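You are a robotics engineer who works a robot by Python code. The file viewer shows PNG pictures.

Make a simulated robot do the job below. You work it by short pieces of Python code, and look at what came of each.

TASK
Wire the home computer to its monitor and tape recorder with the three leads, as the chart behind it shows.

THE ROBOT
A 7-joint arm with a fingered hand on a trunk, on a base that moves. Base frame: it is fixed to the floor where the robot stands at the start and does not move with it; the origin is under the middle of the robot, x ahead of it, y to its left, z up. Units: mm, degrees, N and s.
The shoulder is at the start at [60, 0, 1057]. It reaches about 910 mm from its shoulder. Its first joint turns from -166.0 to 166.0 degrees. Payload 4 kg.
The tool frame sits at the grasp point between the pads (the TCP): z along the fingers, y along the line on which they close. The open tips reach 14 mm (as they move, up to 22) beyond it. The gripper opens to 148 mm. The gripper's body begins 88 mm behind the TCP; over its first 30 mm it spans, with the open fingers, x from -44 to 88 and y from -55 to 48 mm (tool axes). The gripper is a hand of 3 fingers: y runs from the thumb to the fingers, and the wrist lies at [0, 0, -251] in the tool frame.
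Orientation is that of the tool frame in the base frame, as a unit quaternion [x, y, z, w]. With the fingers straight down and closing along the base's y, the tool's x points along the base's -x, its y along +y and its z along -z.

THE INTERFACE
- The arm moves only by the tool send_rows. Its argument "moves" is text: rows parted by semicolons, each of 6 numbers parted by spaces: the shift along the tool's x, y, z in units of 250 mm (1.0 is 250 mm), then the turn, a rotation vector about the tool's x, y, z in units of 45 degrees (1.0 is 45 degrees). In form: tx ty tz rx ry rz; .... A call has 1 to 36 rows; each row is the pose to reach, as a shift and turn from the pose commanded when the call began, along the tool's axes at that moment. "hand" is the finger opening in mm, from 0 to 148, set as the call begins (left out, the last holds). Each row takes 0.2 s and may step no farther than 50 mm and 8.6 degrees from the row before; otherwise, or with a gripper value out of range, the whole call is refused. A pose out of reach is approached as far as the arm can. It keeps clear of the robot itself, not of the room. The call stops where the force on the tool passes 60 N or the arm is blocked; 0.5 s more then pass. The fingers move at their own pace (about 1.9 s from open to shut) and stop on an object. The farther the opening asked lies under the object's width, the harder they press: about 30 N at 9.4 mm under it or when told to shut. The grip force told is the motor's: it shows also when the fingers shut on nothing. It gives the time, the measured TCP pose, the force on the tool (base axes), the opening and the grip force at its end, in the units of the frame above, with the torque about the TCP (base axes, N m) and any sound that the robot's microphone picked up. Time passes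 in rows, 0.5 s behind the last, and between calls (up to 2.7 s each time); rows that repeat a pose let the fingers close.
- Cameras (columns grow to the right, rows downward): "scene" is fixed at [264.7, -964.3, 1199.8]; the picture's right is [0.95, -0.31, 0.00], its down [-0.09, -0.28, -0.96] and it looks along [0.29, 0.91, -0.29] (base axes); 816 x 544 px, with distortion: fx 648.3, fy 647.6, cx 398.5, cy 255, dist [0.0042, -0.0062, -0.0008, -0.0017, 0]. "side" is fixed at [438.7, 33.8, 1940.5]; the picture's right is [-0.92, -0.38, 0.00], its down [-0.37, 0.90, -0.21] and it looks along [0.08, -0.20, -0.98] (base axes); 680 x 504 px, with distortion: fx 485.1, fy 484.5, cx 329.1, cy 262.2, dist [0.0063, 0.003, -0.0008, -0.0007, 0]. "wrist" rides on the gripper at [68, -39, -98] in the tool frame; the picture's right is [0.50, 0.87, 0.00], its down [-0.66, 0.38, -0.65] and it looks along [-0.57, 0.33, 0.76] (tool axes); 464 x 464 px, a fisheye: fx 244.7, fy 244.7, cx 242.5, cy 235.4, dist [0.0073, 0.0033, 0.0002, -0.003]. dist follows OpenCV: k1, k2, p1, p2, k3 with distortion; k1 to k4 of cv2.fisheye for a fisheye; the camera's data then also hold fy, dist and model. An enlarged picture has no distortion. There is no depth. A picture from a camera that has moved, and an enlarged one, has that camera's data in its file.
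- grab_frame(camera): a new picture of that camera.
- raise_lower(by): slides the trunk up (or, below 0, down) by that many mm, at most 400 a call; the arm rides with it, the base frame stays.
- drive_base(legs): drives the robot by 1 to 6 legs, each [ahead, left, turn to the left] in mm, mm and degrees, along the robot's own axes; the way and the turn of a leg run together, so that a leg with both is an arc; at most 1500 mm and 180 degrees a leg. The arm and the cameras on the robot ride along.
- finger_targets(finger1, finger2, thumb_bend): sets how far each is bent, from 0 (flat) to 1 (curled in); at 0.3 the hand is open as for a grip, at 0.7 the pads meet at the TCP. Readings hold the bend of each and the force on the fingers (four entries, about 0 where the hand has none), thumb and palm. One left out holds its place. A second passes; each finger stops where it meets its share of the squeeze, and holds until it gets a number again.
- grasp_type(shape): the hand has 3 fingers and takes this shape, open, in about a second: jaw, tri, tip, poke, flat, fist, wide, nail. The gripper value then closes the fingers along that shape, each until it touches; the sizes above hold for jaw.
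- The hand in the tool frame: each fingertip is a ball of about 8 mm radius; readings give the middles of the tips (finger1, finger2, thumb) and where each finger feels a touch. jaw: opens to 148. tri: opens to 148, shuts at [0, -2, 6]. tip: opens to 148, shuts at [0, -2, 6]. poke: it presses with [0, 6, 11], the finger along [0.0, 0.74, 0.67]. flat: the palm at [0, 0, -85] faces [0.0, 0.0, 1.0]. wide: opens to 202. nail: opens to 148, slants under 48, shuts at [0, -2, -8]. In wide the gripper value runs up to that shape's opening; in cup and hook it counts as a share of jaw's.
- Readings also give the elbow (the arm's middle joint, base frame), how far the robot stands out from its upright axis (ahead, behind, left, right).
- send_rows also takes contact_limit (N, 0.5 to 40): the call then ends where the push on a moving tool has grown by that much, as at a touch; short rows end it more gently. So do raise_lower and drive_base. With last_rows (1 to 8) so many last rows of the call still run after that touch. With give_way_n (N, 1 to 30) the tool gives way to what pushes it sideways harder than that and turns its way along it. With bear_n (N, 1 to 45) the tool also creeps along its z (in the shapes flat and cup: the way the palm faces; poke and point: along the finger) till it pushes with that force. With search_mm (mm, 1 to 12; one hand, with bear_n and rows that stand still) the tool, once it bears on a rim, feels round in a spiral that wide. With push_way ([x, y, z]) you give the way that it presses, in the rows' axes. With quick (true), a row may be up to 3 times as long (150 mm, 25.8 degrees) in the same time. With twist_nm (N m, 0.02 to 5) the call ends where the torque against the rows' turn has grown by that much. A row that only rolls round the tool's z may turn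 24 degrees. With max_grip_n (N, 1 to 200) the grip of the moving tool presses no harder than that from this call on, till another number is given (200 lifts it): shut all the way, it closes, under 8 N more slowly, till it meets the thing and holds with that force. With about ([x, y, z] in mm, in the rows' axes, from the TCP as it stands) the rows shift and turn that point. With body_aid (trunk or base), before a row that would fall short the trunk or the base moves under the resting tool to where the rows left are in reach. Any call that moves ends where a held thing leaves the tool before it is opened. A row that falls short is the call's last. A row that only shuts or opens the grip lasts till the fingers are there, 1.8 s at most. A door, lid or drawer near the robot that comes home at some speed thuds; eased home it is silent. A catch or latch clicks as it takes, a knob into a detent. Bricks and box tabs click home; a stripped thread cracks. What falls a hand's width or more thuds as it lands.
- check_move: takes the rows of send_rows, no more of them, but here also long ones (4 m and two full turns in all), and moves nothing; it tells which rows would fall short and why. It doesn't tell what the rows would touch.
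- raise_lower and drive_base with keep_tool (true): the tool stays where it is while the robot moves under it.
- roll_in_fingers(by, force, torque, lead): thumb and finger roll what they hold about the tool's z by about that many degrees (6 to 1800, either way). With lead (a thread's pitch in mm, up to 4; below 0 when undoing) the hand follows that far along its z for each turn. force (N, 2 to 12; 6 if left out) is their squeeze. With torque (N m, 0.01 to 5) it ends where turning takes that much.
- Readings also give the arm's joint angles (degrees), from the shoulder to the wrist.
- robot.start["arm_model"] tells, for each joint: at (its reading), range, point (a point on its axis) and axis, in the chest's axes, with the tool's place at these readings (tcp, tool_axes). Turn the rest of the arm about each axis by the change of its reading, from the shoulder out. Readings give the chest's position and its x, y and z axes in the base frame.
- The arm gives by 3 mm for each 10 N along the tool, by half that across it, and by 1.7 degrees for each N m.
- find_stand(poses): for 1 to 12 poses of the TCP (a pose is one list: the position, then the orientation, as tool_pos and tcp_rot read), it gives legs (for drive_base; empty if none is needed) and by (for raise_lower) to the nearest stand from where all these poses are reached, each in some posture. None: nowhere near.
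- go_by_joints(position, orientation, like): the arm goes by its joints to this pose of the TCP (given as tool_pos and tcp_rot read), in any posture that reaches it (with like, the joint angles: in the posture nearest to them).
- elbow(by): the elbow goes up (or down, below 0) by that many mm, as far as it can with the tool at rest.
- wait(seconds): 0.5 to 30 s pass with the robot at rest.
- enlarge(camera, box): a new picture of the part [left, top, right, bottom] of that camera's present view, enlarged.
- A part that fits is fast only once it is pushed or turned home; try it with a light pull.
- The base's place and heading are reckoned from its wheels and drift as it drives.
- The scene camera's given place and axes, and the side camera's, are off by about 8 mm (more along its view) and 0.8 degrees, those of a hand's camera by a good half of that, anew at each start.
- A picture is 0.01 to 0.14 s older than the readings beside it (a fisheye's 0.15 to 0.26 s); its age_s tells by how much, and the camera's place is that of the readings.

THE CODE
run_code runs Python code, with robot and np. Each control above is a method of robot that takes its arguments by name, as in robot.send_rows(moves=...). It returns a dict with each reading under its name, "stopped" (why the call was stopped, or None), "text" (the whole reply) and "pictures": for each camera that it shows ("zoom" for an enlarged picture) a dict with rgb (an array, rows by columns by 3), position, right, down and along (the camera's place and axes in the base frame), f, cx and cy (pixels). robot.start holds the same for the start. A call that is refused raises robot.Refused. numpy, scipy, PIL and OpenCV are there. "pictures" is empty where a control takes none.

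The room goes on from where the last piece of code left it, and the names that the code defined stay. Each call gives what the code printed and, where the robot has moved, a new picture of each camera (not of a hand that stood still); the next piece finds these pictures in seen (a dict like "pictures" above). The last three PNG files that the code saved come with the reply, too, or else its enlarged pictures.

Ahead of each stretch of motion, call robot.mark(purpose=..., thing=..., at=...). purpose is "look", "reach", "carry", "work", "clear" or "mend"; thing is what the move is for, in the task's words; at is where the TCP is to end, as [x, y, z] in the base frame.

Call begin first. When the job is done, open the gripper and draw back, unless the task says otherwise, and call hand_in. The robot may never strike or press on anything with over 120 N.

Request:
begin()

```text
The code runs in /workdir/runs/start0.
t: 0.0
tool_pos: [150.7, -282.3, 1125.2]
tcp_rot: [0.0, 1.0, 0.0, 0.0]
force: [-0.1, 0.8, 0.3]
torque: [-0.03, 0.0, 0.01]
gripper_width: 147.9
grasp_force: 0.1
shape: jaw
bend: [0.3, 0.3, 0.3]
finger forces: [0.0, 0.0, 0.0, 0.1, 0.0, 0.1]
fingertips: [[70.2, 41.2, 6.2], [-71.4, 42.5, 6.2], [0.2, -81.5, 5.9]]
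joint angles: [-10.9, -30.6, -56.9, 110.6, -25.3, 87.5, -130.8]
elbow: [-88.5, -60.7, 1355.7]
trunk travel left (down, up): [-492.0, 98.0]
robot x, y, heading: [0.7, 0.9, -0.1]
stands out: [261.0, 285.0, 312.0, 374.0]
chest position: [0.1, -0.4, 1056.9]
chest axes: [[1.0, 0.0, 0.0001], [0.0, 1.0, 0.0], [-0.0001, 0.0, 1.0]]
at 0 s; pictures: scene, wrist, side
```

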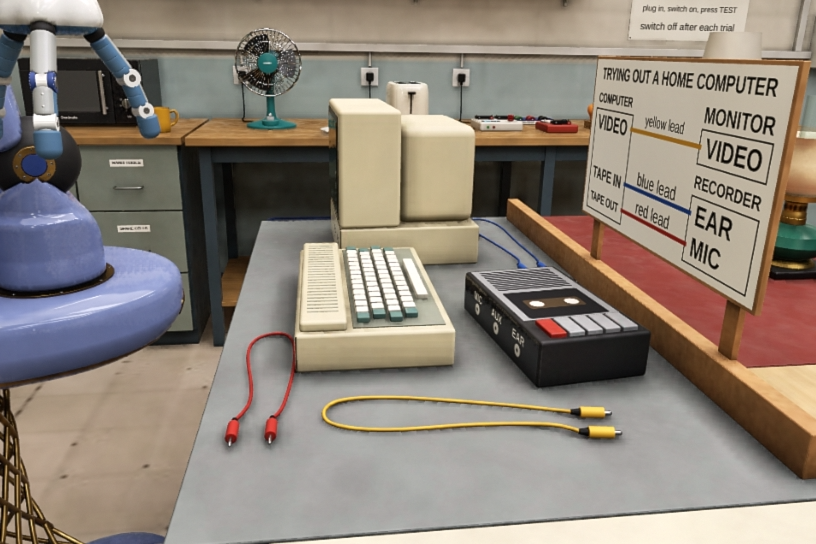

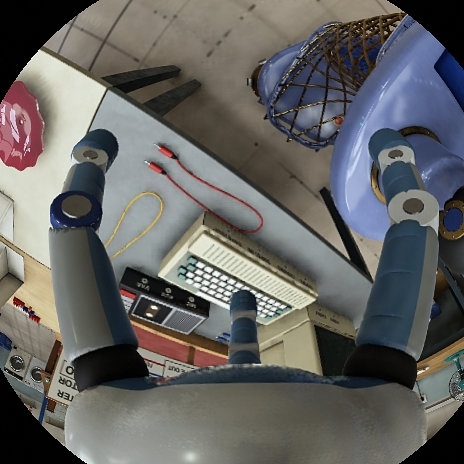

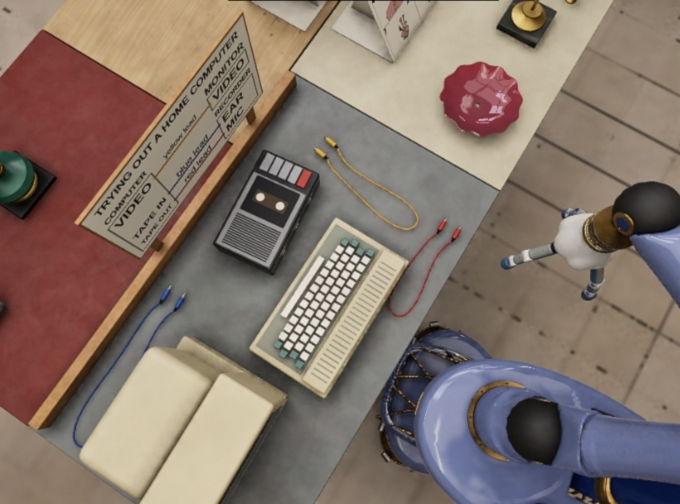

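```python
import json
print({k:v for k,v in robot.start.items() if k not in ('pictures',)})
for c,p in robot.start['pictures'].items():
    print(c,{k:(v if k!='rgb' else v.shape) for k,v in p.items()})
from PIL import Image
def save(p,name):
    Image.fromarray(np.asarray(p['rgb'] if isinstance(p,dict) else p).astype(np.uint8)).save(name)
z1=robot.enlarge(camera='scene',box=[570,40,816,320])['pictures']['zoom']; save(z1,'z1.png')
z2=robot.enlarge(camera='scene',box=[440,250,660,400])['pictures']['zoom']; save(z2,'z2.png')
z3=robot.enlarge(camera='wrist',box=[190,200,360,350])['pictures']['zoom']; save(z3,'z3.png')
print({k:(v if k!='rgb' else v.shape) for k,v in z3.items()})
```

```text
{'stopped': None, 'text': 't: 0.0\ntool_pos: [150.7, -282.3, 1125.2]\ntcp_rot: [0.0, 1.0, 0.0, 0.0]\nforce: [-0.1, 0.8, 0.3]\ntorque: [-0.03, 0.0, 0.01]\ngripper_width: 147.9\ngrasp_force: 0.1\nshape: jaw\nbend: [0.3, 0.3, 0.3]\nfinger forces: [0.0, 0.0, 0.0, 0.1, 0.0, 0.1]\nfingertips: [[70.2, 41.2, 6.2], [-71.4, 42.5, 6.2], [0.2, -81.5, 5.9]]\njoint angles: [-10.9, -30.6, -56.9, 110.6, -25.3, 87.5, -130.8]\nelbow: [-88.5, -60.7, 1355.7]\ntrunk travel left (down, up): [-492.0, 98.0]\nrobot x, y, heading: [0.7, 0.9, -0.1]\nstands out: [261.0, 285.0, 312.0, 374.0]\nchest position: [0.1, -0.4, 1056.9]\nchest axes: [[1.0, 0.0, 0.0001], [0.0, 1.0, 0.0], [-0.0001, 0.0, 1.0]]', 't': 0.0, 'tool_pos': [150.7, -282.3, 1125.2], 'tcp_rot': [0.0, 1.0, 0.0, 0.0], 'force': [-0.1, 0.8, 0.3], 'torque': [-0.03, 0.0, 0.01], 'gripper_width': 147.9, 'grasp_force': 0.1, 'shape': 'jaw', 'bend': [0.3, 0.3, 0.3], 'finger forces': [0.0, 0.0, 0.0, 0.1, 0.0, 0.1], 'fingertips': [[70.2, 41.2, 6.2], [-71.4, 42.5, 6.2], [0.2, -81.5, 5.9]], 'joint angles': [-10.9, -30.6, -56.9, 110.6, -25.3, 87.5, -130.8], 'elbow': [-88.5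, -60.7, 1355.7], 'trunk travel left (down, up)': [-492.0, 98.0], 'robot x, y, heading': [0.7, 0.9, -0.1], 'stands out': [261.0, 285.0, 312.0, 374.0], 'chest position': [0.1, -0.4, 1056.9], 'chest axes': [[1.0, 0.0, 0.0001], [0.0, 1.0, 0.0], [-0.0001, 0.0, 1.0]], 'arm_model': {'at': [-10.87, -30.64, -56.92, 110.63, -25.31, 87.55, -130.83], 'range': [[-164.0, 164.0], [-84.0, 118.0], [-147.0, 147.0], [2.0, 147.0], [-164.0, 164.0], [-115.0, 115.0], [-172.0, 172.0]], 'point': [[60.1, 0.0, -161.7], [60.1, 0.0, 0.2], [9.5, -9.7, 87.1], [-85.8, -59.2, 300.0], [-16.7, -139.5, 328.5], [149.5, -283.2, 319.1], [149.5, -283.2, 249.1]], 'axis': [[-0.0001, 0.0, -1.0], [-0.1886, 0.9821, 0.0], [-0.5005, -0.0961, 0.8604], [0.6051, 0.672, 0.427], [0.7558, -0.6534, -0.0428], [0.6539, 0.7565, -0.0001], [-0.0001, 0.0, -1.0]], 'slides': [False, False, False, False, False, False, False], 'tcp': [149.5, -283.2, 68.4], 'tool_axes': [[-1.0, 0.0001, 0.0001], [0.0001, 1.0, 0.0], [-0.0001, 0.0, -1.0]]}}
scene {'position': array([ 264.7, -964.3, 1199.8]), 'right': array([ 0.9513, -0.3081,  0.    ]), 'down': array([-0.0892, -0.2753, -0.9572]), 'along': array([ 0.2949,  0.9106, -0.2894]), 'f': 648.3, 'cx': 398.5, 'cy': 255.0, 'fy': 647.6, 'dist': array([ 0.0042, -0.0062, -0.0008, -0.0017,  0.    ]), 'model': 'radial', 'age_s': 0.025, 'rgb': (544, 816, 3)}
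wrist {'position': array([  79.9, -322.5, 1223.2]), 'right': array([-5.000e-01,  8.661e-01, -8.000e-04]), 'down': array([0.6559, 0.3794, 0.6526]), 'along': array([ 0.5655,  0.3257, -0.7577]), 'f': 244.7, 'cx': 242.5, 'cy': 235.4, 'fy': 244.7, 'dist': array([ 0.0073,  0.0033,  0.0002, -0.003 ]), 'model': 'fisheye', 'age_s': 0.245, 'rgb': (464, 464, 3)}
side {'position': array([ 438.7,   33.8, 1940.5]), 'right': array([-0.9248, -0.3806,  0.    ]), 'down': array([-0.3718,  0.9035, -0.2132]), 'along': array([ 0.0811, -0.1972, -0.977 ]), 'f': 485.1, 'cx': 329.1, 'cy': 262.2, 'fy': 484.5, 'dist': array([ 0.0063,  0.003 , -0.0008, -0.0007,  0.    ]), 'model': 'radial', 'age_s': 0.044, 'rgb': (504, 680, 3)}
{'position': array([  79.9, -322.5, 1223.2]), 'right': array([-5.000e-01,  8.661e-01, -8.000e-04]), 'down': array([0.6559, 0.3794, 0.6526]), 'along': array([ 0.5655,  0.3257, -0.7577]), 'f': 579.6, 'cx': 136.3, 'cy': 117.7, 'age_s': 0.245, 'rgb': (464, 464, 3)}
at 0 s; pictures: z1.png, z2.png, z3.png
```

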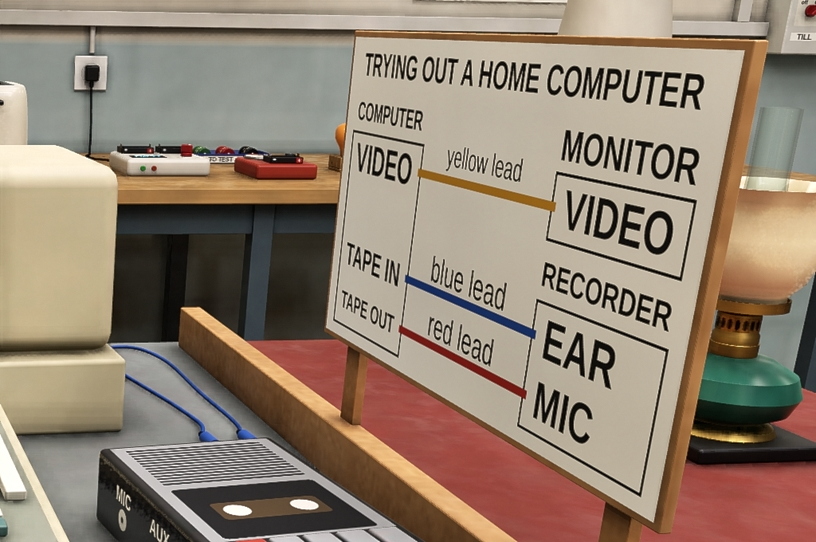

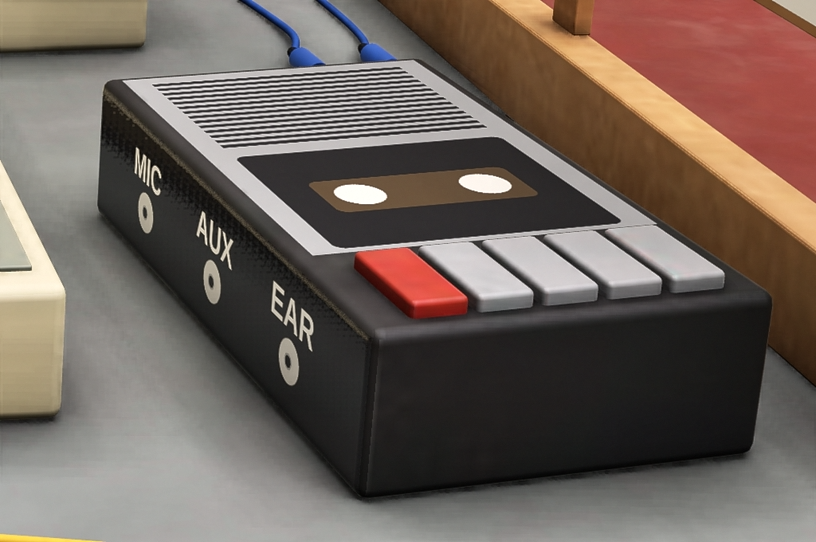

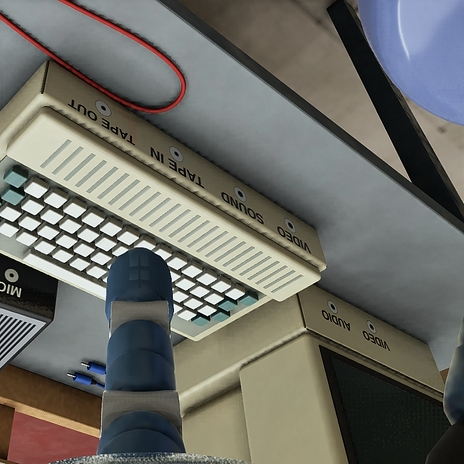

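```python
import cv2
from scipy.spatial.transform import Rotation as Rot
from PIL import ImageDraw
np.set_printoptions(precision=2,suppress=True,linewidth=160)
def ray(p,uv):
    u,v=uv
    fx=p['f']; fy=p.get('fy',fx)
    K=np.array([[fx,0,p['cx']],[0,fy,p['cy']],[0,0,1]],float)
    pt=np.array([[[u,v]]],float)
    if p.get('model')=='fisheye':
        x,y=cv2.fisheye.undistortPoints(pt,K,np.array(p['dist'],float))[0,0]
    elif 'dist' in p and p['dist'] is not None:
        x,y=cv2.undistortPoints(pt,K,np.array(p['dist'],float))[0,0]
    else:
        x,y=(u-p['cx'])/fx,(v-p['cy'])/fy
    d=x*np.array(p['right'])+y*np.array(p['down'])+np.array(p['along'])
    return np.array(p['position'],float),d/np.linalg.norm(d)
def proj(p,X):
    X=np.atleast_2d(np.array(X,float))-np.array(p['position'])
    c=np.stack([X@np.array(p['right']),X@np.array(p['down']),X@np.array(p['along'])],1)
    fx=p['f']; fy=p.get('fy',fx)
    if p.get('model')=='fisheye':
        r=np.hypot(c[:,0],c[:,1]); th=np.arctan2(r,c[:,2]); k=p['dist']
        td=th*(1+k[0]*th**2+k[1]*th**4+k[2]*th**6+k[3]*th**8)
        s=td/np.maximum(r,1e-9)
        return np.stack([fx*c[:,0]*s+p['cx'],fy*c[:,1]*s+p['cy']],1)
    K=np.array([[fx,0,p['cx']],[0,fy,p['cy']],[0,0,1]],float)
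    d=np.array(p['dist'],float) if p.get('dist') is not None else np.zeros(5)
    return cv2.projectPoints(c.reshape(-1,1,3),np.zeros(3),np.zeros(3),K,d)[0].reshape(-1,2)
def onz(p,uv,z):
    o,d=ray(p,uv); return o+d*(z-o[2])/d[2]
def tri(*obs):
    A=np.zeros((3,3));b=np.zeros(3);rs=[]
    for p,uv in obs:
        o,d=ray(p,uv); M=np.eye(3)-np.outer(d,d); A+=M;b+=M@o; rs.append((o,d,M))
    X=np.linalg.solve(A,b)
    return X,np.array([np.linalg.norm(M@(X-o)) for o,d,M in rs])
def zoom(cam,box,name=None):
    z=robot.enlarge(camera=cam,box=[int(b) for b in box])['pictures']['zoom']
    if name: save(z,name)
    return z
S0=robot.start['pictures']
sA=zoom('scene',[200,320,350,460],'a.png')
sB=zoom('scene',[520,380,650,460],'b.png')
tA=zoom('side',[300,120,480,260],'c.png')
for z in (sA,sB,tA): print({k:(v if k!='rgb' else v.shape) for k,v in z.items()})
```

```text
{'position': array([ 264.7, -964.3, 1199.8]), 'right': array([ 0.95, -0.31,  0.  ]), 'down': array([-0.09, -0.28, -0.96]), 'along': array([ 0.29,  0.91, -0.29]), 'f': 2504.8, 'cx': 884.0, 'cy': -251.4, 'age_s': 0.025, 'rgb': (542, 816, 3)}
{'position': array([ 264.7, -964.3, 1199.8]), 'right': array([ 0.95, -0.31,  0.  ]), 'down': array([-0.09, -0.28, -0.96]), 'along': array([ 0.29,  0.91, -0.29]), 'f': 4056.6, 'cx': -761.5, 'cy': -764.4, 'age_s': 0.025, 'rgb': (542, 816, 3)}
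{'position': array([ 438.7,   33.8, 1940.5]), 'right': array([-0.92, -0.38,  0.  ]), 'down': array([-0.37,  0.9 , -0.21]), 'along': array([ 0.08, -0.2 , -0.98]), 'f': 1755.2, 'cx': 119.5, 'cy': 514.5, 'age_s': 0.044, 'rgb': (507, 680, 3)}
at 0 s; pictures: a.png, b.png, c.png
```

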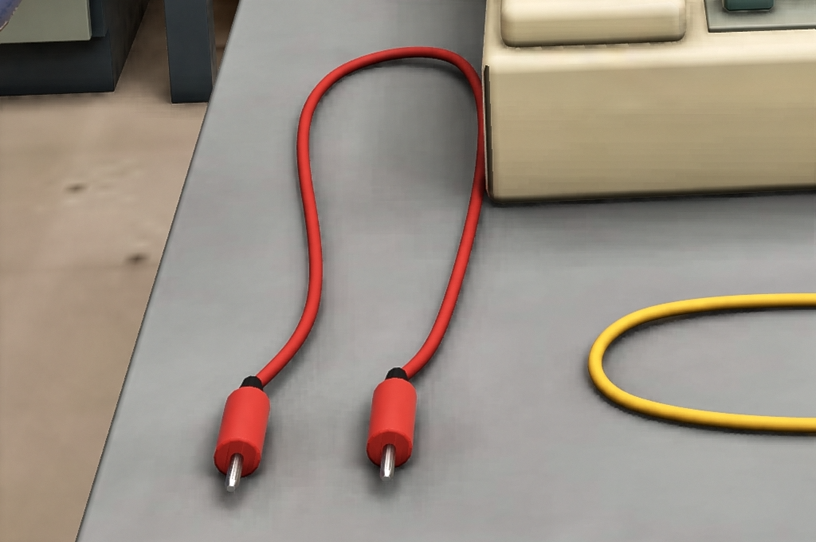

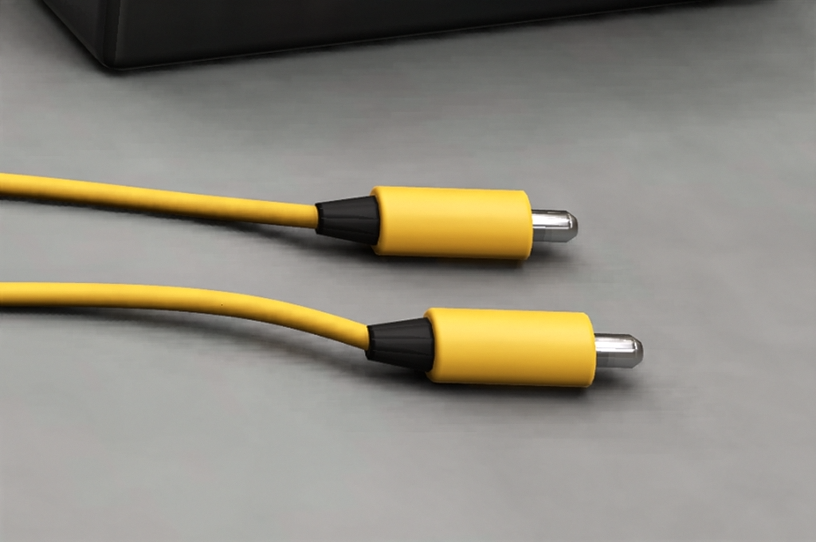

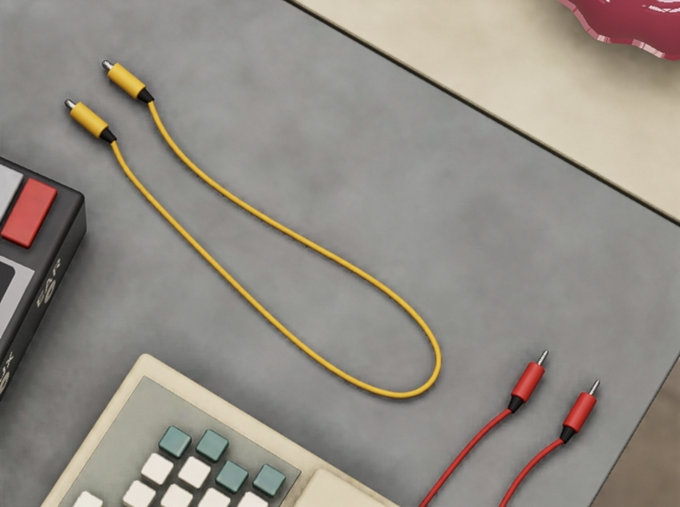

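```python
tB=zoom('side',[50,270,300,504],'a.png')
tC=zoom('side',[200,130,440,410],'b.png')
sC=zoom('scene',[280,90,560,380],'c.png')
for name,(a,ua),(b,ub) in [
 ('red L tip',(sA,(231,489)),(tA,(598,381))),
 ('red R tip',(sA,(387,478)),(tA,(547,351))),
 ('red L rear',(sA,(254,381)),(tA,(563,441))),
 ('red R rear',(sA,(398,373)),(tA,(511,411))),
 ('yel far tip',(sB,(578,227)),(tA,(67,101))),
 ('yel near tip',(sB,(643,351)),(tA,(104,62))),
 ('yel far rear',(sB,(316,217)),(tA,(114,141))),
 ('yel near rear',(sB,(367,342)),(tA,(151,101))),
 ]:
    print(name,*tri((a,ua),(b,ub)))
```

```text
red L tip [ 276.35 -390.18  838.75] [1.32 1.32]
red R tip [ 314.16 -397.02  838.54] [1.55 1.55]
red L rear [ 285.09 -342.6   840.7 ] [2.03 2.03]
red R rear [ 322.82 -349.15  839.87] [1.96 1.96]
yel far tip [ 674.96 -443.8   832.38] [1.63 1.63]
yel near tip [ 662.28 -479.87  832.16] [1.16 1.16]
yel far rear [ 633.52 -428.18  833.29] [1.04 1.04]
yel near rear [ 620.86 -464.63  832.95] [0.44 0.44]
at 0 s; pictures: a.png, b.png, c.png
```

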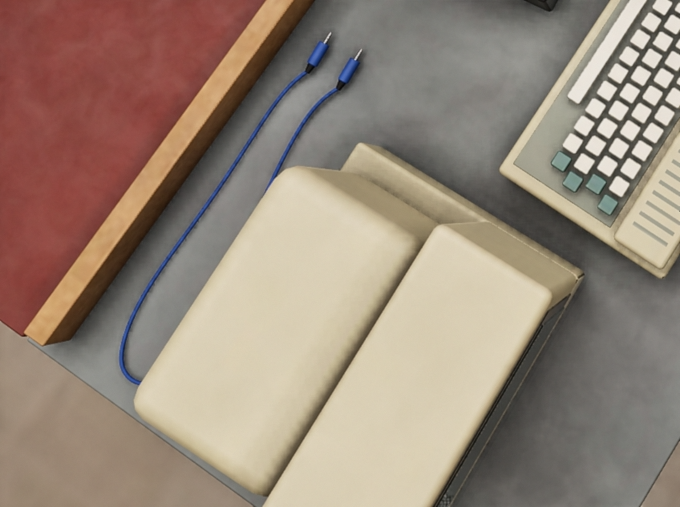

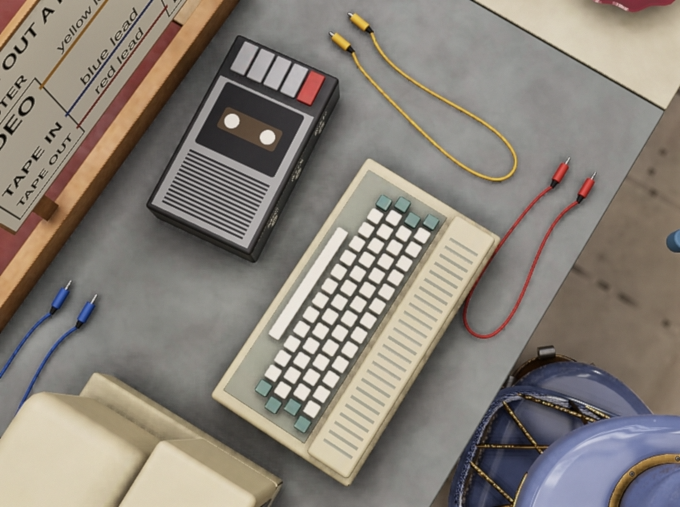

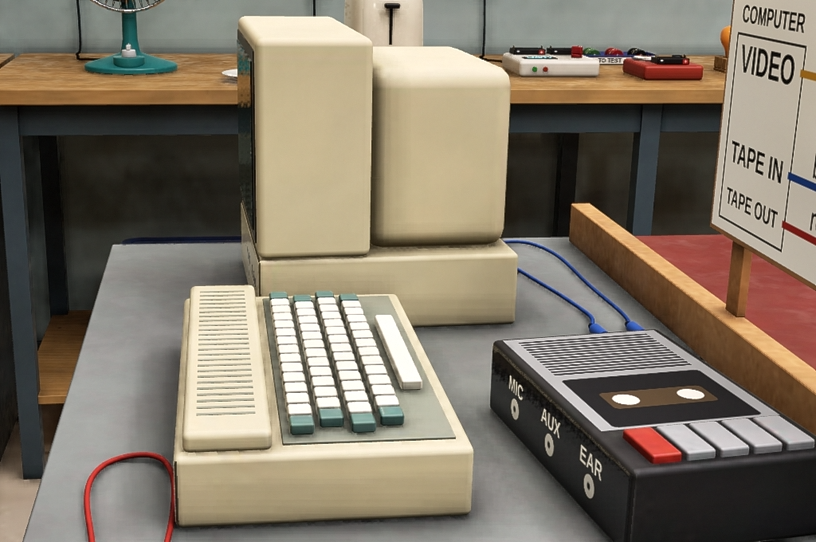

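```python
def ortho(p,z,x0,x1,y0,y1,s=1.0,grid=50,name=None):
    # picture: x up, y left
    W=int((y1-y0)*s);H=int((x1-x0)*s)
    uu,vv=np.meshgrid(np.arange(W),np.arange(H))
    X=np.stack([x1-vv/s,y1-uu/s,np.full(uu.shape,z,float)],-1).reshape(-1,3)
    uv=proj(p,X).reshape(H,W,2).astype(np.float32)
    im=cv2.remap(np.asarray(p['rgb']).astype(np.uint8),uv[...,0],uv[...,1],cv2.INTER_CUBIC)
    im=Image.fromarray(im);d=ImageDraw.Draw(im,'RGBA')
    if grid:
        for x in range(int(np.ceil(x0/grid))*grid,int(x1),grid):
            v=(x1-x)*s; d.line([(0,v),(W,v)],fill=(255,255,255,70)); d.text((2,v),str(x),fill=(255,255,0,255))
        for y in range(int(np.ceil(y0/grid))*grid,int(y1),grid):
            u=(y1-y)*s; d.line([(u,0),(u,H)],fill=(255,255,255,70)); d.text((u+2,2),str(y),fill=(255,255,0,255))
    if name: im.save(name)
    return im
ortho(S0['side'],830,100,1000,-650,550,s=1.0,name='a.png')
wA=zoom('wrist',[195,205,275,265],'b.png')
wB=zoom('wrist',[275,255,360,340],'c.png')
```

```text
at 0 s; pictures: a.png, b.png, c.png
```

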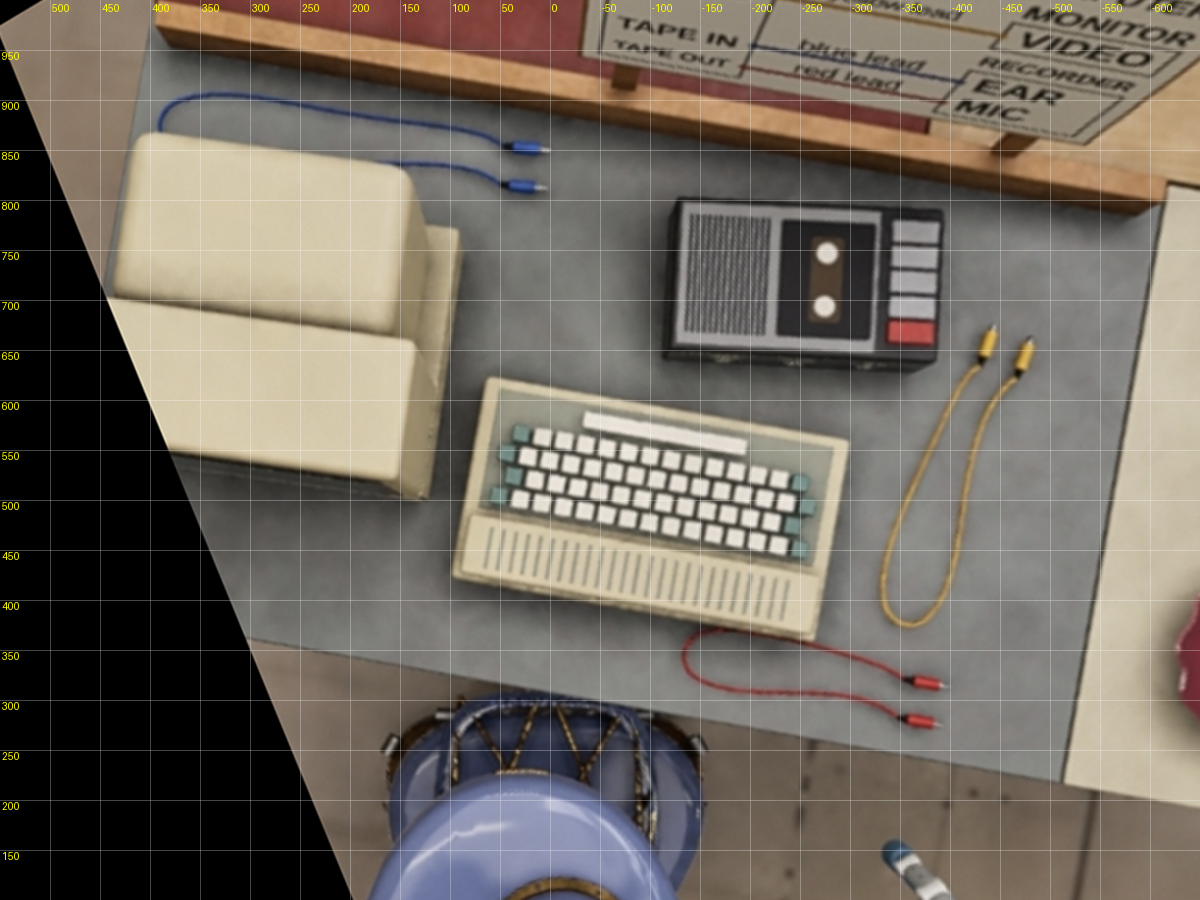

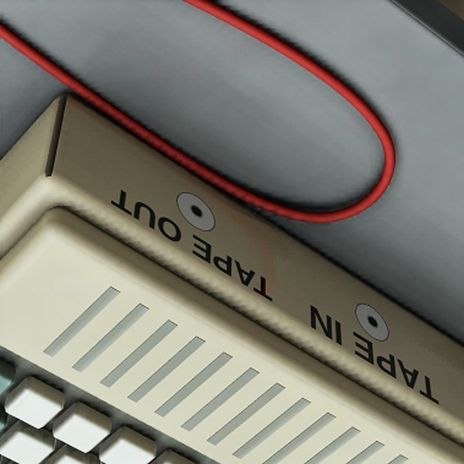

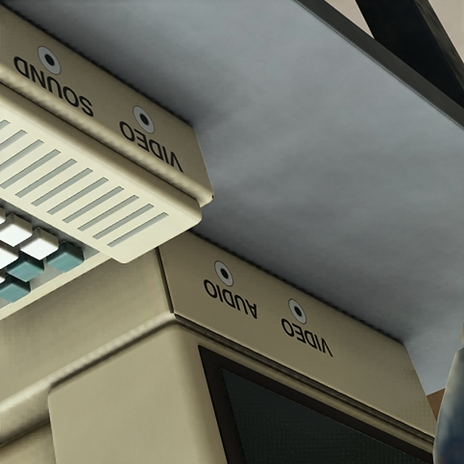

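```python
hA=zoom('scene',[0,0,220,180],'a.png')
hB=zoom('side',[490,170,680,320],'b.png')
save(cv2.resize(S0['wrist']['rgb'],None,fx=2,fy=2,interpolation=cv2.INTER_CUBIC),'c.png')
tp=np.array(robot.start['tool_pos']);R0=Rot.from_quat(robot.start['tcp_rot']).as_matrix()
tips=np.array(robot.start['fingertips'])@R0.T+tp
print(tips)
print(proj(hA,tips));print(proj(hB,tips));print(proj(S0['wrist'],tips)*2)
print([m for m in dir(robot) if not m.startswith('_')])
```

```text
[[  80.5 -241.1 1119. ]
 [ 222.1 -239.8 1119. ]
 [ 150.5 -363.8 1119.3]]
[[ 34.96 438.88]
 [505.25 422.05]
 [204.44 482.36]]
[[358.   429.74]
 [ 89.81 327.65]
 [293.78 163.98]]
[[764.96 324.52]
 [486.56 615.35]
 [201.76 322.5 ]]
['Refused', 'start']
at 0 s; pictures: a.png, b.png, c.png
```

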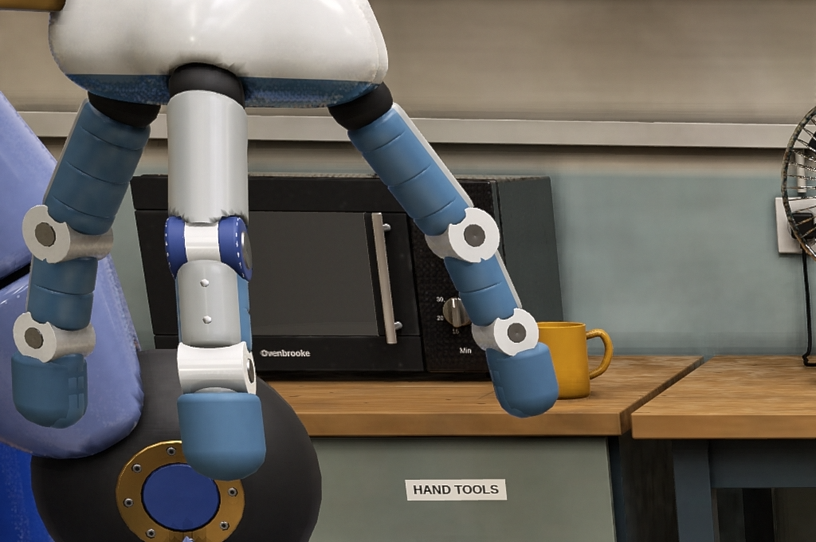

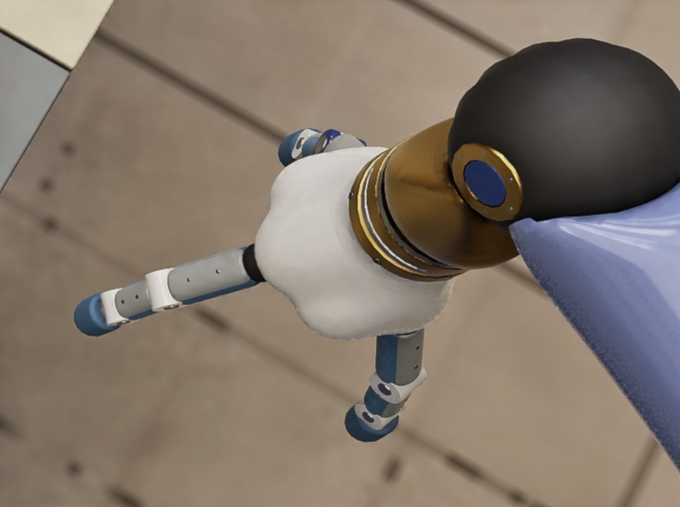

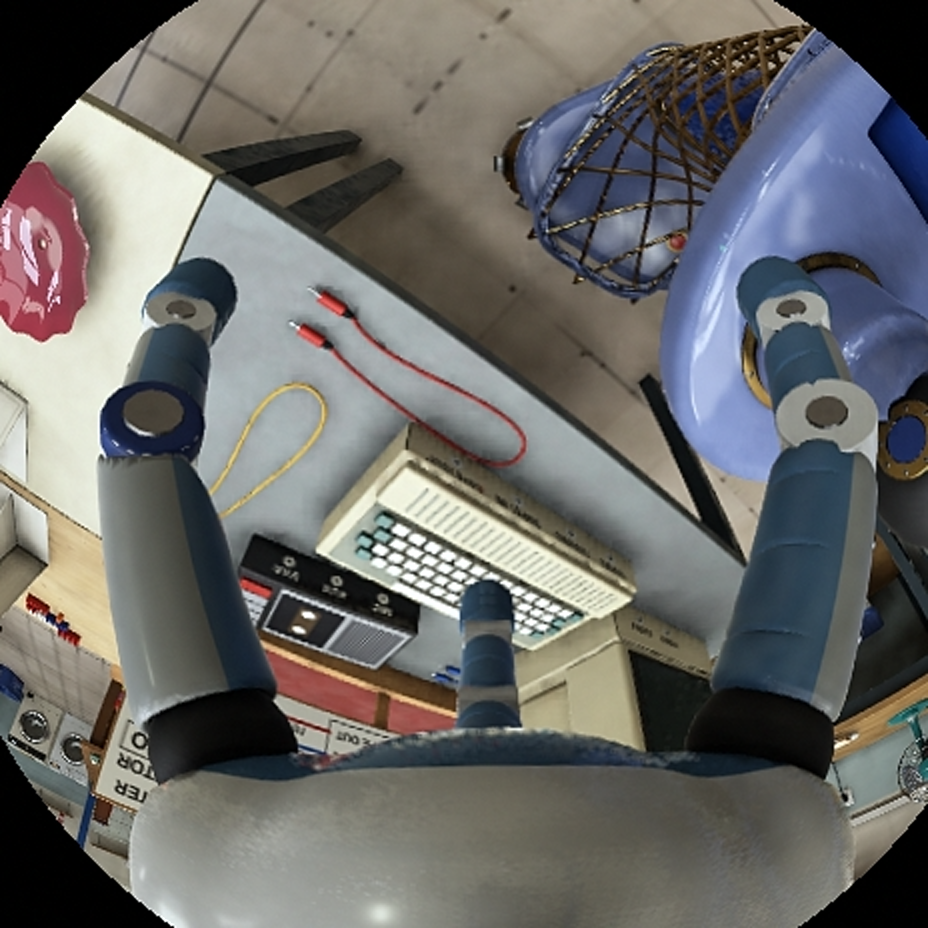

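```python
wC=zoom('wrist',[115,255,215,345],'a.png')
tD=zoom('side',[210,140,330,280],'b.png')
wD=zoom('wrist',[130,125,210,205],'c.png')
```

```text
at 0 s; pictures: a.png, b.png, c.png
```

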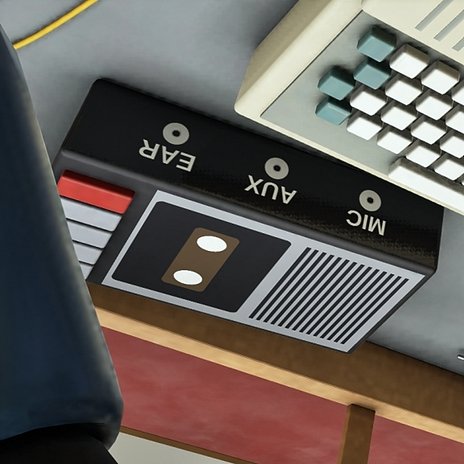

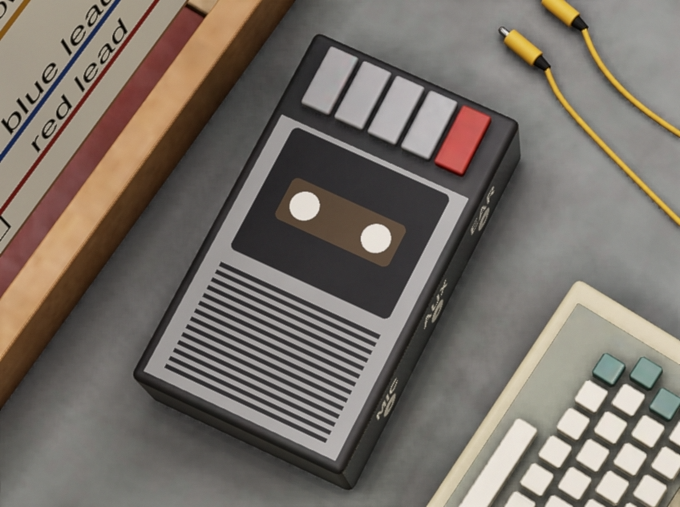

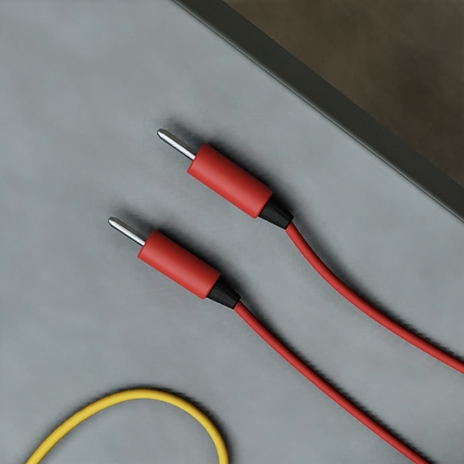

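```python
sE=zoom('scene',[285,235,465,375],'a.png')
tE=zoom('side',[245,212,420,402],'b.png')
wE=zoom('wrist',[150,200,330,340],'c.png')
```

```text
at 0 s; pictures: a.png, b.png, c.png
```

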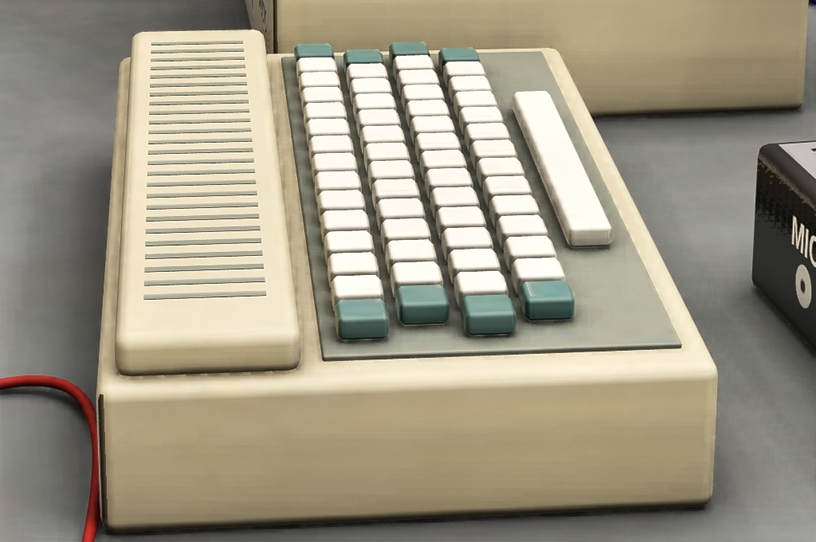

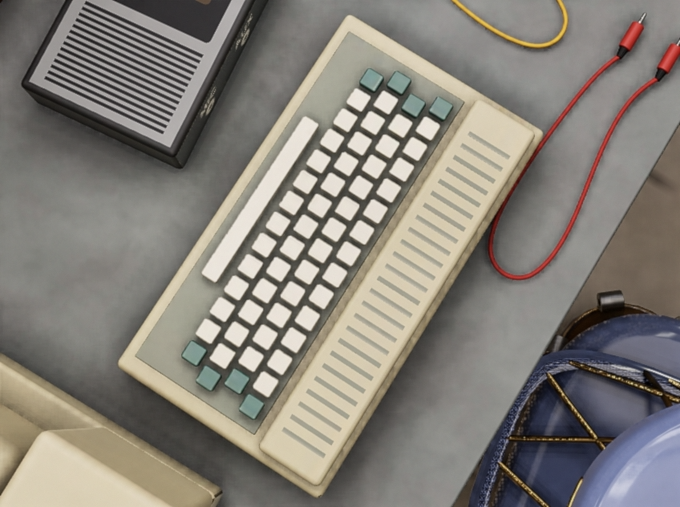

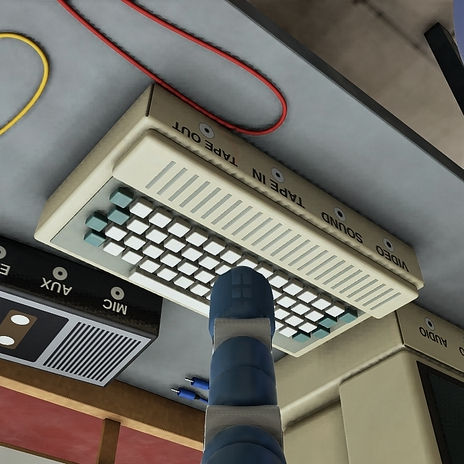

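```python
from scipy.optimize import least_squares
Rt0=Rot.from_quat(robot.start['tcp_rot']).as_matrix(); pt0=np.array(robot.start['tool_pos'])
W0=S0['wrist']
def axes(p): 
    M=np.stack([p['right'],p['down'],p['along']],1); U,_,Vt=np.linalg.svd(M); return U@Vt
print('wrist in tool',Rt0.T@(W0['position']-pt0)); print(Rt0.T@axes(W0))
def tag(p,cam): p['cam']=cam; return p
for p in (z1,z2,sA,sB,sC,sE,hA,S0['scene']): tag(p,'scene')
for p in (tA,tB,tC,tD,tE,hB,S0['side']): tag(p,'side')
for p in (z3,wA,wB,wC,wD,wE,W0): tag(p,'wrist')
CAL={'scene':np.zeros(6),'side':np.zeros(6),'wrist':np.zeros(6)}
def cor(p,cal=None):
    cal=CAL if cal is None else cal
    c=cal[p['cam']]; A=axes(p)
    A2=A@Rot.from_rotvec(np.radians(c[3:])).as_matrix()
    q=dict(p); q['position']=np.array(p['position'])+A@c[:3]; q['right'],q['down'],q['along']=A2.T
    return q
OBS={
'reelA':[(z2,(359,194)),(tD,(376,238)),(wC,(211,243))],
'reelB':[(z2,(485,184)),(tD,(305,206)),(wC,(187,277))],
'MIC':[(z2,(146,213)),(tD,(390,405)),(wC,(370,200))],
'AUX':[(z2,(212,282)),(tD,(437,311)),(wC,(276,168))],
'EAR':[(z2,(288,361)),(tD,(484,218)),(wC,(175,133))],
'rLtip':[(sA,(231,487)),(tA,(598,381)),(wD,(159,131))],
'rRtip':[(sA,(387,476)),(tA,(547,351)),(wD,(110,220))],
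'k4n':[(sE,(547,287)),(tE,(372,78)),(wC,(331,111))],
'k3n':[(sE,(488,300)),(tE,(398,82)),(wC,(336,83))],
'k2n':[(sE,(421,291)),(tE,(414,105)),(wC,(371,74))],
'k1n':[(sE,(361,305)),(tE,(441,107)),(wC,(376,44))],
'k1f':[(sE,(314,47)),(tE,(251,406)),(wB,(66,260))],
's1b':[(sE,(144,297)),(tE,(509,156)),(wA,(115,290))],
's1f':[(sE,(266,294)),(tE,(470,131)),(wA,(48,352))],
'sNb':[(sE,(152,43)),(tE,(323,454)),(wB,(165,213))],
'sNf':[(sE,(245,41)),(tE,(283,430)),(wB,(110,245))],
'yFtip':[(sB,(578,227)),(tA,(67,101))],
'yNtip':[(sB,(643,351)),(tA,(104,62))],
}
FIX=[(hA,(221,448),tips[2]),(hA,(528,388),tips[1]),(hA,(50,398),tips[0]),(hB,(92,315),tips[1]),(hB,(371,419),tips[0]),(hB,(298,150),tips[2]),
     (W0,(391.5,150),tips[0]),(W0,(95,151.5),tips[2]),(W0,(243,302.5),tips[1])]
def perp(q,uv,X):
    o,d=ray(q,uv); v=X-o; return v-d*(v@d)
def unpack(x): return {'scene':x[:6],'side':x[6:12],'wrist':x[12:18]}
def res(x):
    cal=unpack(x); r=[]
    for k,ob in OBS.items():
        qs=[(cor(p,cal),uv) for p,uv in ob]; X,_=tri(*qs)
        for q,uv in qs: r+=list(perp(q,uv,X)/0.5)
    for p,uv,X in FIX: r+=list(perp(cor(p,cal),uv,X)/1.5)
    r+=list(x[:3]/6)+list(x[3:6]/0.6)+list(x[6:9]/6)+list(x[9:12]/0.6)+list(x[12:15]/3)+list(x[15:18]/0.35)
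    return np.array(r)
sol=least_squares(res,np.zeros(18),loss='soft_l1'); CAL=unpack(sol.x); print(CAL,sol.cost)
PT={}
for k,ob in OBS.items():
    X,e=tri(*[(cor(p),uv) for p,uv in ob]); PT[k]=X; print(k,X,e)
for p,uv,X in FIX: print(perp(cor(p),uv,X))
```

```text
wrist in tool [ 70.8 -40.2 -98. ]
[[ 0.5  -0.66 -0.57]
 [ 0.87  0.38  0.33]
 [ 0.   -0.65  0.76]]
{'scene': array([-3.08,  0.2 ,  5.58, -0.56, -0.34, -0.94]), 'side': array([ 8.32,  4.42,  3.44, -0.03, -0.54,  0.29]), 'wrist': array([-1.31,  5.85,  4.57,  0.12,  0.09,  0.46])} 46.75724765412046
reelA [ 679.28 -253.87  883.82] [0.41 0.22 0.24]
reelB [ 729.81 -256.67  883.71] [0.38 0.12 0.44]
MIC [ 635.81 -164.64  846.13] [0.38 0.25 0.47]
AUX [ 632.2  -233.66  845.95] [0.4  0.11 0.45]
EAR [ 628.04 -302.94  846.18] [0.39 0.42 0.24]
rLtip [ 274.47 -385.93  827.72] [0.22 0.07 0.24]
rRtip [ 312.51 -392.56  828.21] [0.21 0.33 0.32]
k4n [ 511.69 -231.43  884.29] [0.94 0.38 1.13]
k3n [ 489.74 -236.71  883.41] [1.65 0.87 2.04]
k2n [ 470.71 -223.19  884.18] [0.87 0.34 1.  ]
k1n [ 448.68 -229.75  883.77] [1.35 0.65 1.68]
k1f [500.89  55.53 884.81] [0.59 0.15 0.67]
s1b [ 382.14 -210.5   888.18] [0.58 0.51 0.76]
s1f [ 419.9  -218.07  887.98] [0.57 0.72 0.89]
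sNb [433.34  68.3  888.89] [0.56 0.57 0.3 ]
sNf [471.3   62.63 888.48] [0.91 1.24 0.4 ]
yFtip [ 673.54 -438.75  827.93] [0.25 0.25]
yNtip [ 660.99 -474.77  827.89] [0.14 0.14]
[0.59 0.3  1.42]
[-0.71 -0.01  0.31]
[0.9  0.27 0.39]
[-0.55 -0.08  0.17]
[ 2.63 -0.34 -1.02]
[-0.3  -0.45  0.32]
[ 0.97 -1.82 -1.49]
[-1.39  1.13 -1.37]
[-0.79  1.48  0.08]
at 0 s; pictures: none, as the robot has not moved
```

```python
def T(*ob): 
    X,e=tri(*[(cor(p),uv) for p,uv in ob]); return np.round(X,1),np.round(e,1)
def Z(p,uv,z): return np.round(onz(cor(p),uv,z),1)
print('deck plate near front',T((sE,(681,346)),(tE,(350,32))))
print('deck plate far front',T((sE,(541,54)),(tE,(135,357))))
print('comp near front top',T((sE,(714,370)),(tE,(349,15))))
print('comp far front top',T((sE,(555,49)),(tE,(119,363))))
print('comp near back top',T((sE,(100,388)),(tE,(542,131))))
print('comp far back top',T((sE,(121,58)),(tE,(319,495))))
print('comp bottom near back',Z(sE,(106,531),822),'near front',Z(sE,(713,503),822))
print('rec bottom near',Z(z2,(362,497),822),Z(z2,(750,452),822),Z(z2,(97,214),822))
print('rec top',Z(tD,(517,120),883),Z(tD,(343,471),883),Z(tD,(134,375),883),Z(tD,(318,34),883))
print('mon base front near top',T((sC,(261,261)),(tB,(581,274))))
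print('mon base back near top',T((sC,(517,252)),(tB,(360,143))))
print('mon base bottom',Z(sC,(514,322),822))
print('mon housing front near top',T((sC,(254,42)),(tB,(550,296))))
print('mon housing back near top',T((sC,(372,40)),(tB,(440,224))))
print('mon rear housing back near top',T((sC,(506,70)),(tB,(287,168))))
print('rail end top',T((sC,(572,205)),(tB,(48,344))),T((sC,(590,204)),(tB,(24,333))))
print('blue tips',Z(tB,(331,32),827.8),Z(tB,(361,49),827.8),'rear',Z(tB,(308,71),827.8),Z(tB,(338,88),827.8))
print('red rear',T((sA,(254,381)),(tA,(563,441)),(wD,(290,222))),T((sA,(398,373)),(tA,(511,411)),(wD,(238,303))))
print('red face/rearbody',Z(wD,(196,157),827.8),Z(wD,(265,206),827.8),Z(wD,(146,244),827.8),Z(wD,(214,286),827.8))
print('yel',[Z(sB,uv,827.8) for uv in [(578,227),(529,225),(376,221),(316,217)]])
print('yel',[Z(sB,uv,827.8) for uv in [(643,351),(591,350),(430,345),(367,342)]])
ortho(cor(S0['side']),822,200,950,-600,450,s=1.1,name='a.png')
```

```text
deck plate near front (array([ 546. , -264.8,  874.1]), array([0.6, 0.6]))
deck plate far front (array([604.4,  55.4, 874.3]), array([0.3, 0.3]))
comp near front top (array([ 552.3, -279.2,  871.2]), array([0.1, 0.1]))
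comp far front top (array([614.5,  64.8, 873.1]), array([0., 0.]))
comp near back top (array([ 362.7, -244.9,  873.1]), array([0.7, 0.7]))
comp far back top (array([424.4,  99.1, 873.5]), array([0.5, 0.5]))
comp bottom near back [ 362.7 -241.   822. ] near front [ 555.6 -275.6  822. ]
rec bottom near [ 628.6 -356.8  822. ] [ 772.4 -365.5  822. ] [ 640.3 -106.7  822. ]
rec top [ 627.5 -360.7  883. ] [ 638.8 -109.   883. ] [ 783.6 -115.8  883. ] [ 769.8 -367.4  883. ]
mon base front near top (array([499.4, 124.6, 897.4]), array([1.3, 1.3]))
mon base back near top (array([749. ,  92.6, 898. ]), array([0.7, 0.7]))
mon base bottom [755.6 103.7 822. ]
mon housing front near top (array([ 499.3,  131.3, 1099.9]), array([1., 1.]))
mon housing back near top (array([ 602.4,  113.6, 1101.6]), array([1.5, 1.5]))
mon rear housing back near top (array([ 742.1,  123.7, 1071. ]), array([0.4, 0.4]))
rail end top (array([954.9, 383.2, 871.2]), array([1.2, 1.2])) (array([980.8, 383.3, 871.3]), array([0.4, 0.4]))
blue tips [850.3   2.2 827.8] [812.3   6.7 827.8] rear [854.4  49.3 827.8] [816.8  53.6 827.8]
red rear (array([ 282.8, -338.3,  828.6]), array([0.5, 0.4, 0.4])) (array([ 320.8, -344.7,  828.6]), array([0.4, 0.5, 0.4]))
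red face/rearbody [ 277.  -372.9  827.8] [ 281.8 -347.4  827.8] [ 315.6 -379.4  827.8] [ 319.2 -353.9  827.8]
yel [array([ 674. , -438.5,  827.8]), array([ 666.2, -435.6,  827.8]), array([ 641.2, -427.1,  827.8]), array([ 631.9, -423.1,  827.8])]
yel [array([ 661.3, -474.6,  827.8]), array([ 653.2, -472. ,  827.8]), array([ 628.4, -463.3,  827.8]), array([ 618.9, -459.7,  827.8])]
at 0 s; pictures: a.png
```

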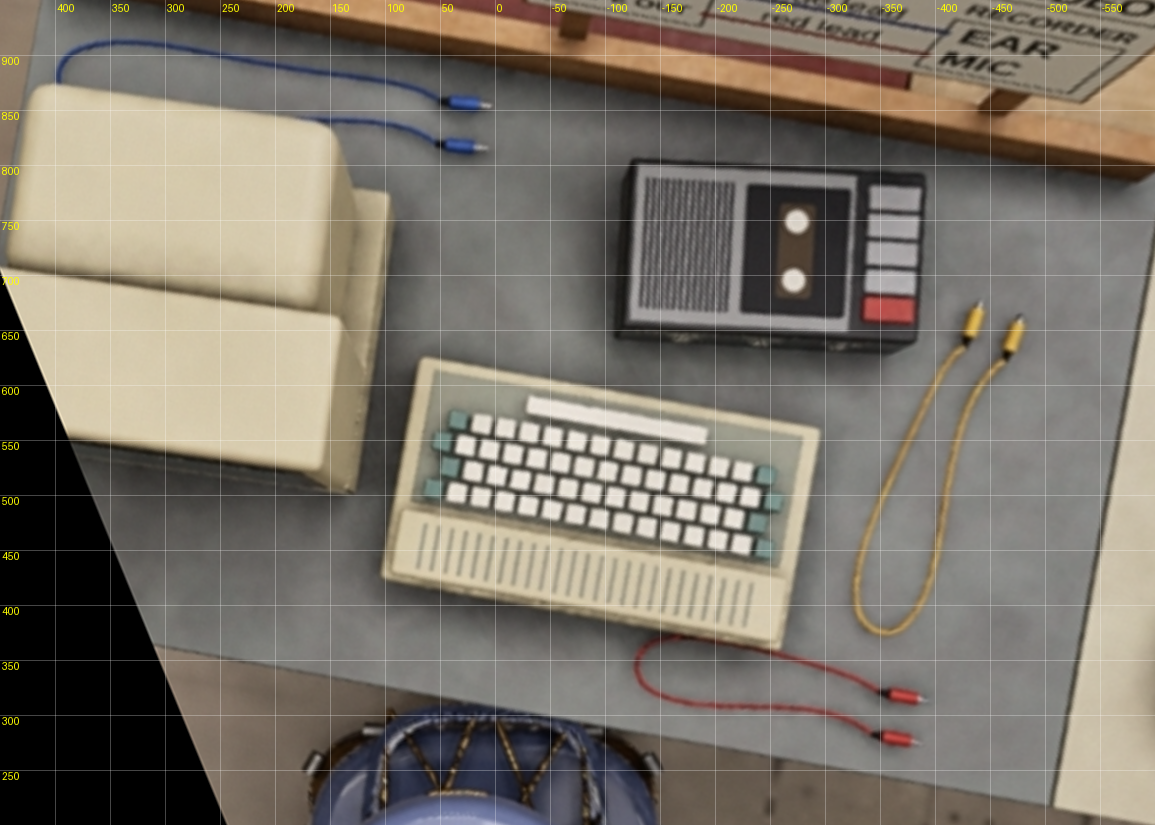

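```python
sF=zoom('scene',[0,0,420,544],'a.png')
tF=zoom('side',[360,160,680,504],'b.png')
# finger 2 joints in its own plane
def onplane(p,uv,P0,n):
    o,d=ray(cor(p),uv); n=np.array(n,float); return o+d*((np.array(P0)-o)@n)/(d@n)
dirf=np.array([0.866,0.5,0]); n=np.array([-0.5,0.866,0])
for nm,uv,off in [('base',(362,108),0),('pip',(474,234),-10),('dip',(516,332),-9),('tipc',(528,388),0),('end',(532,418),0)]:
    X=onplane(hA,uv,pt0+off*n,n)-pt0; print(nm,'r',round(X@dirf,1),'z',round(-X[2],1))
# sockets of computer / monitor on their faces
a=np.radians(-10.2); nC=np.array([np.cos(a),np.sin(a),0])
for nm,p,uv in [('OUT',wA,(196,211)),('IN',wA,(372,322)),('SOUND',wB,(49,60)),('VID',wB,(144,119))]:
    print(nm,onplane(p,uv,[361.5,-243,0],nC),Z(p,uv,846))
a=np.radians(-7.3); nM=np.array([np.cos(a),np.sin(a),0])
for nm,p,uv in [('AUD',wB,(224,274)),('MVID',wB,(297,311))]:
    print(nm,onplane(p,uv,[498,126,0],nM),Z(p,uv,846))
```

```text
base r 38.3 z -82.8
pip r 65.1 z -44.9
dip r 76.5 z -13.2
tipc r 83.3 z 6.4
end r 83.7 z 16.6
OUT [ 371.49 -187.48  846.2 ] [ 371.6 -187.4  846. ]
IN [ 386.29 -105.24  847.18] [ 387.2 -104.6  846. ]
SOUND [401.05 -23.19 847.68] [402.5 -21.9 846. ]
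VID [414.13  49.51 847.78] [415.7  51.3 846. ]
AUD [506.   188.46 850.64] [511.2 194.8 846. ]
MVID [515.01 258.76 851.76] [521.6 267.7 846. ]
at 0 s; pictures: a.png, b.png
```

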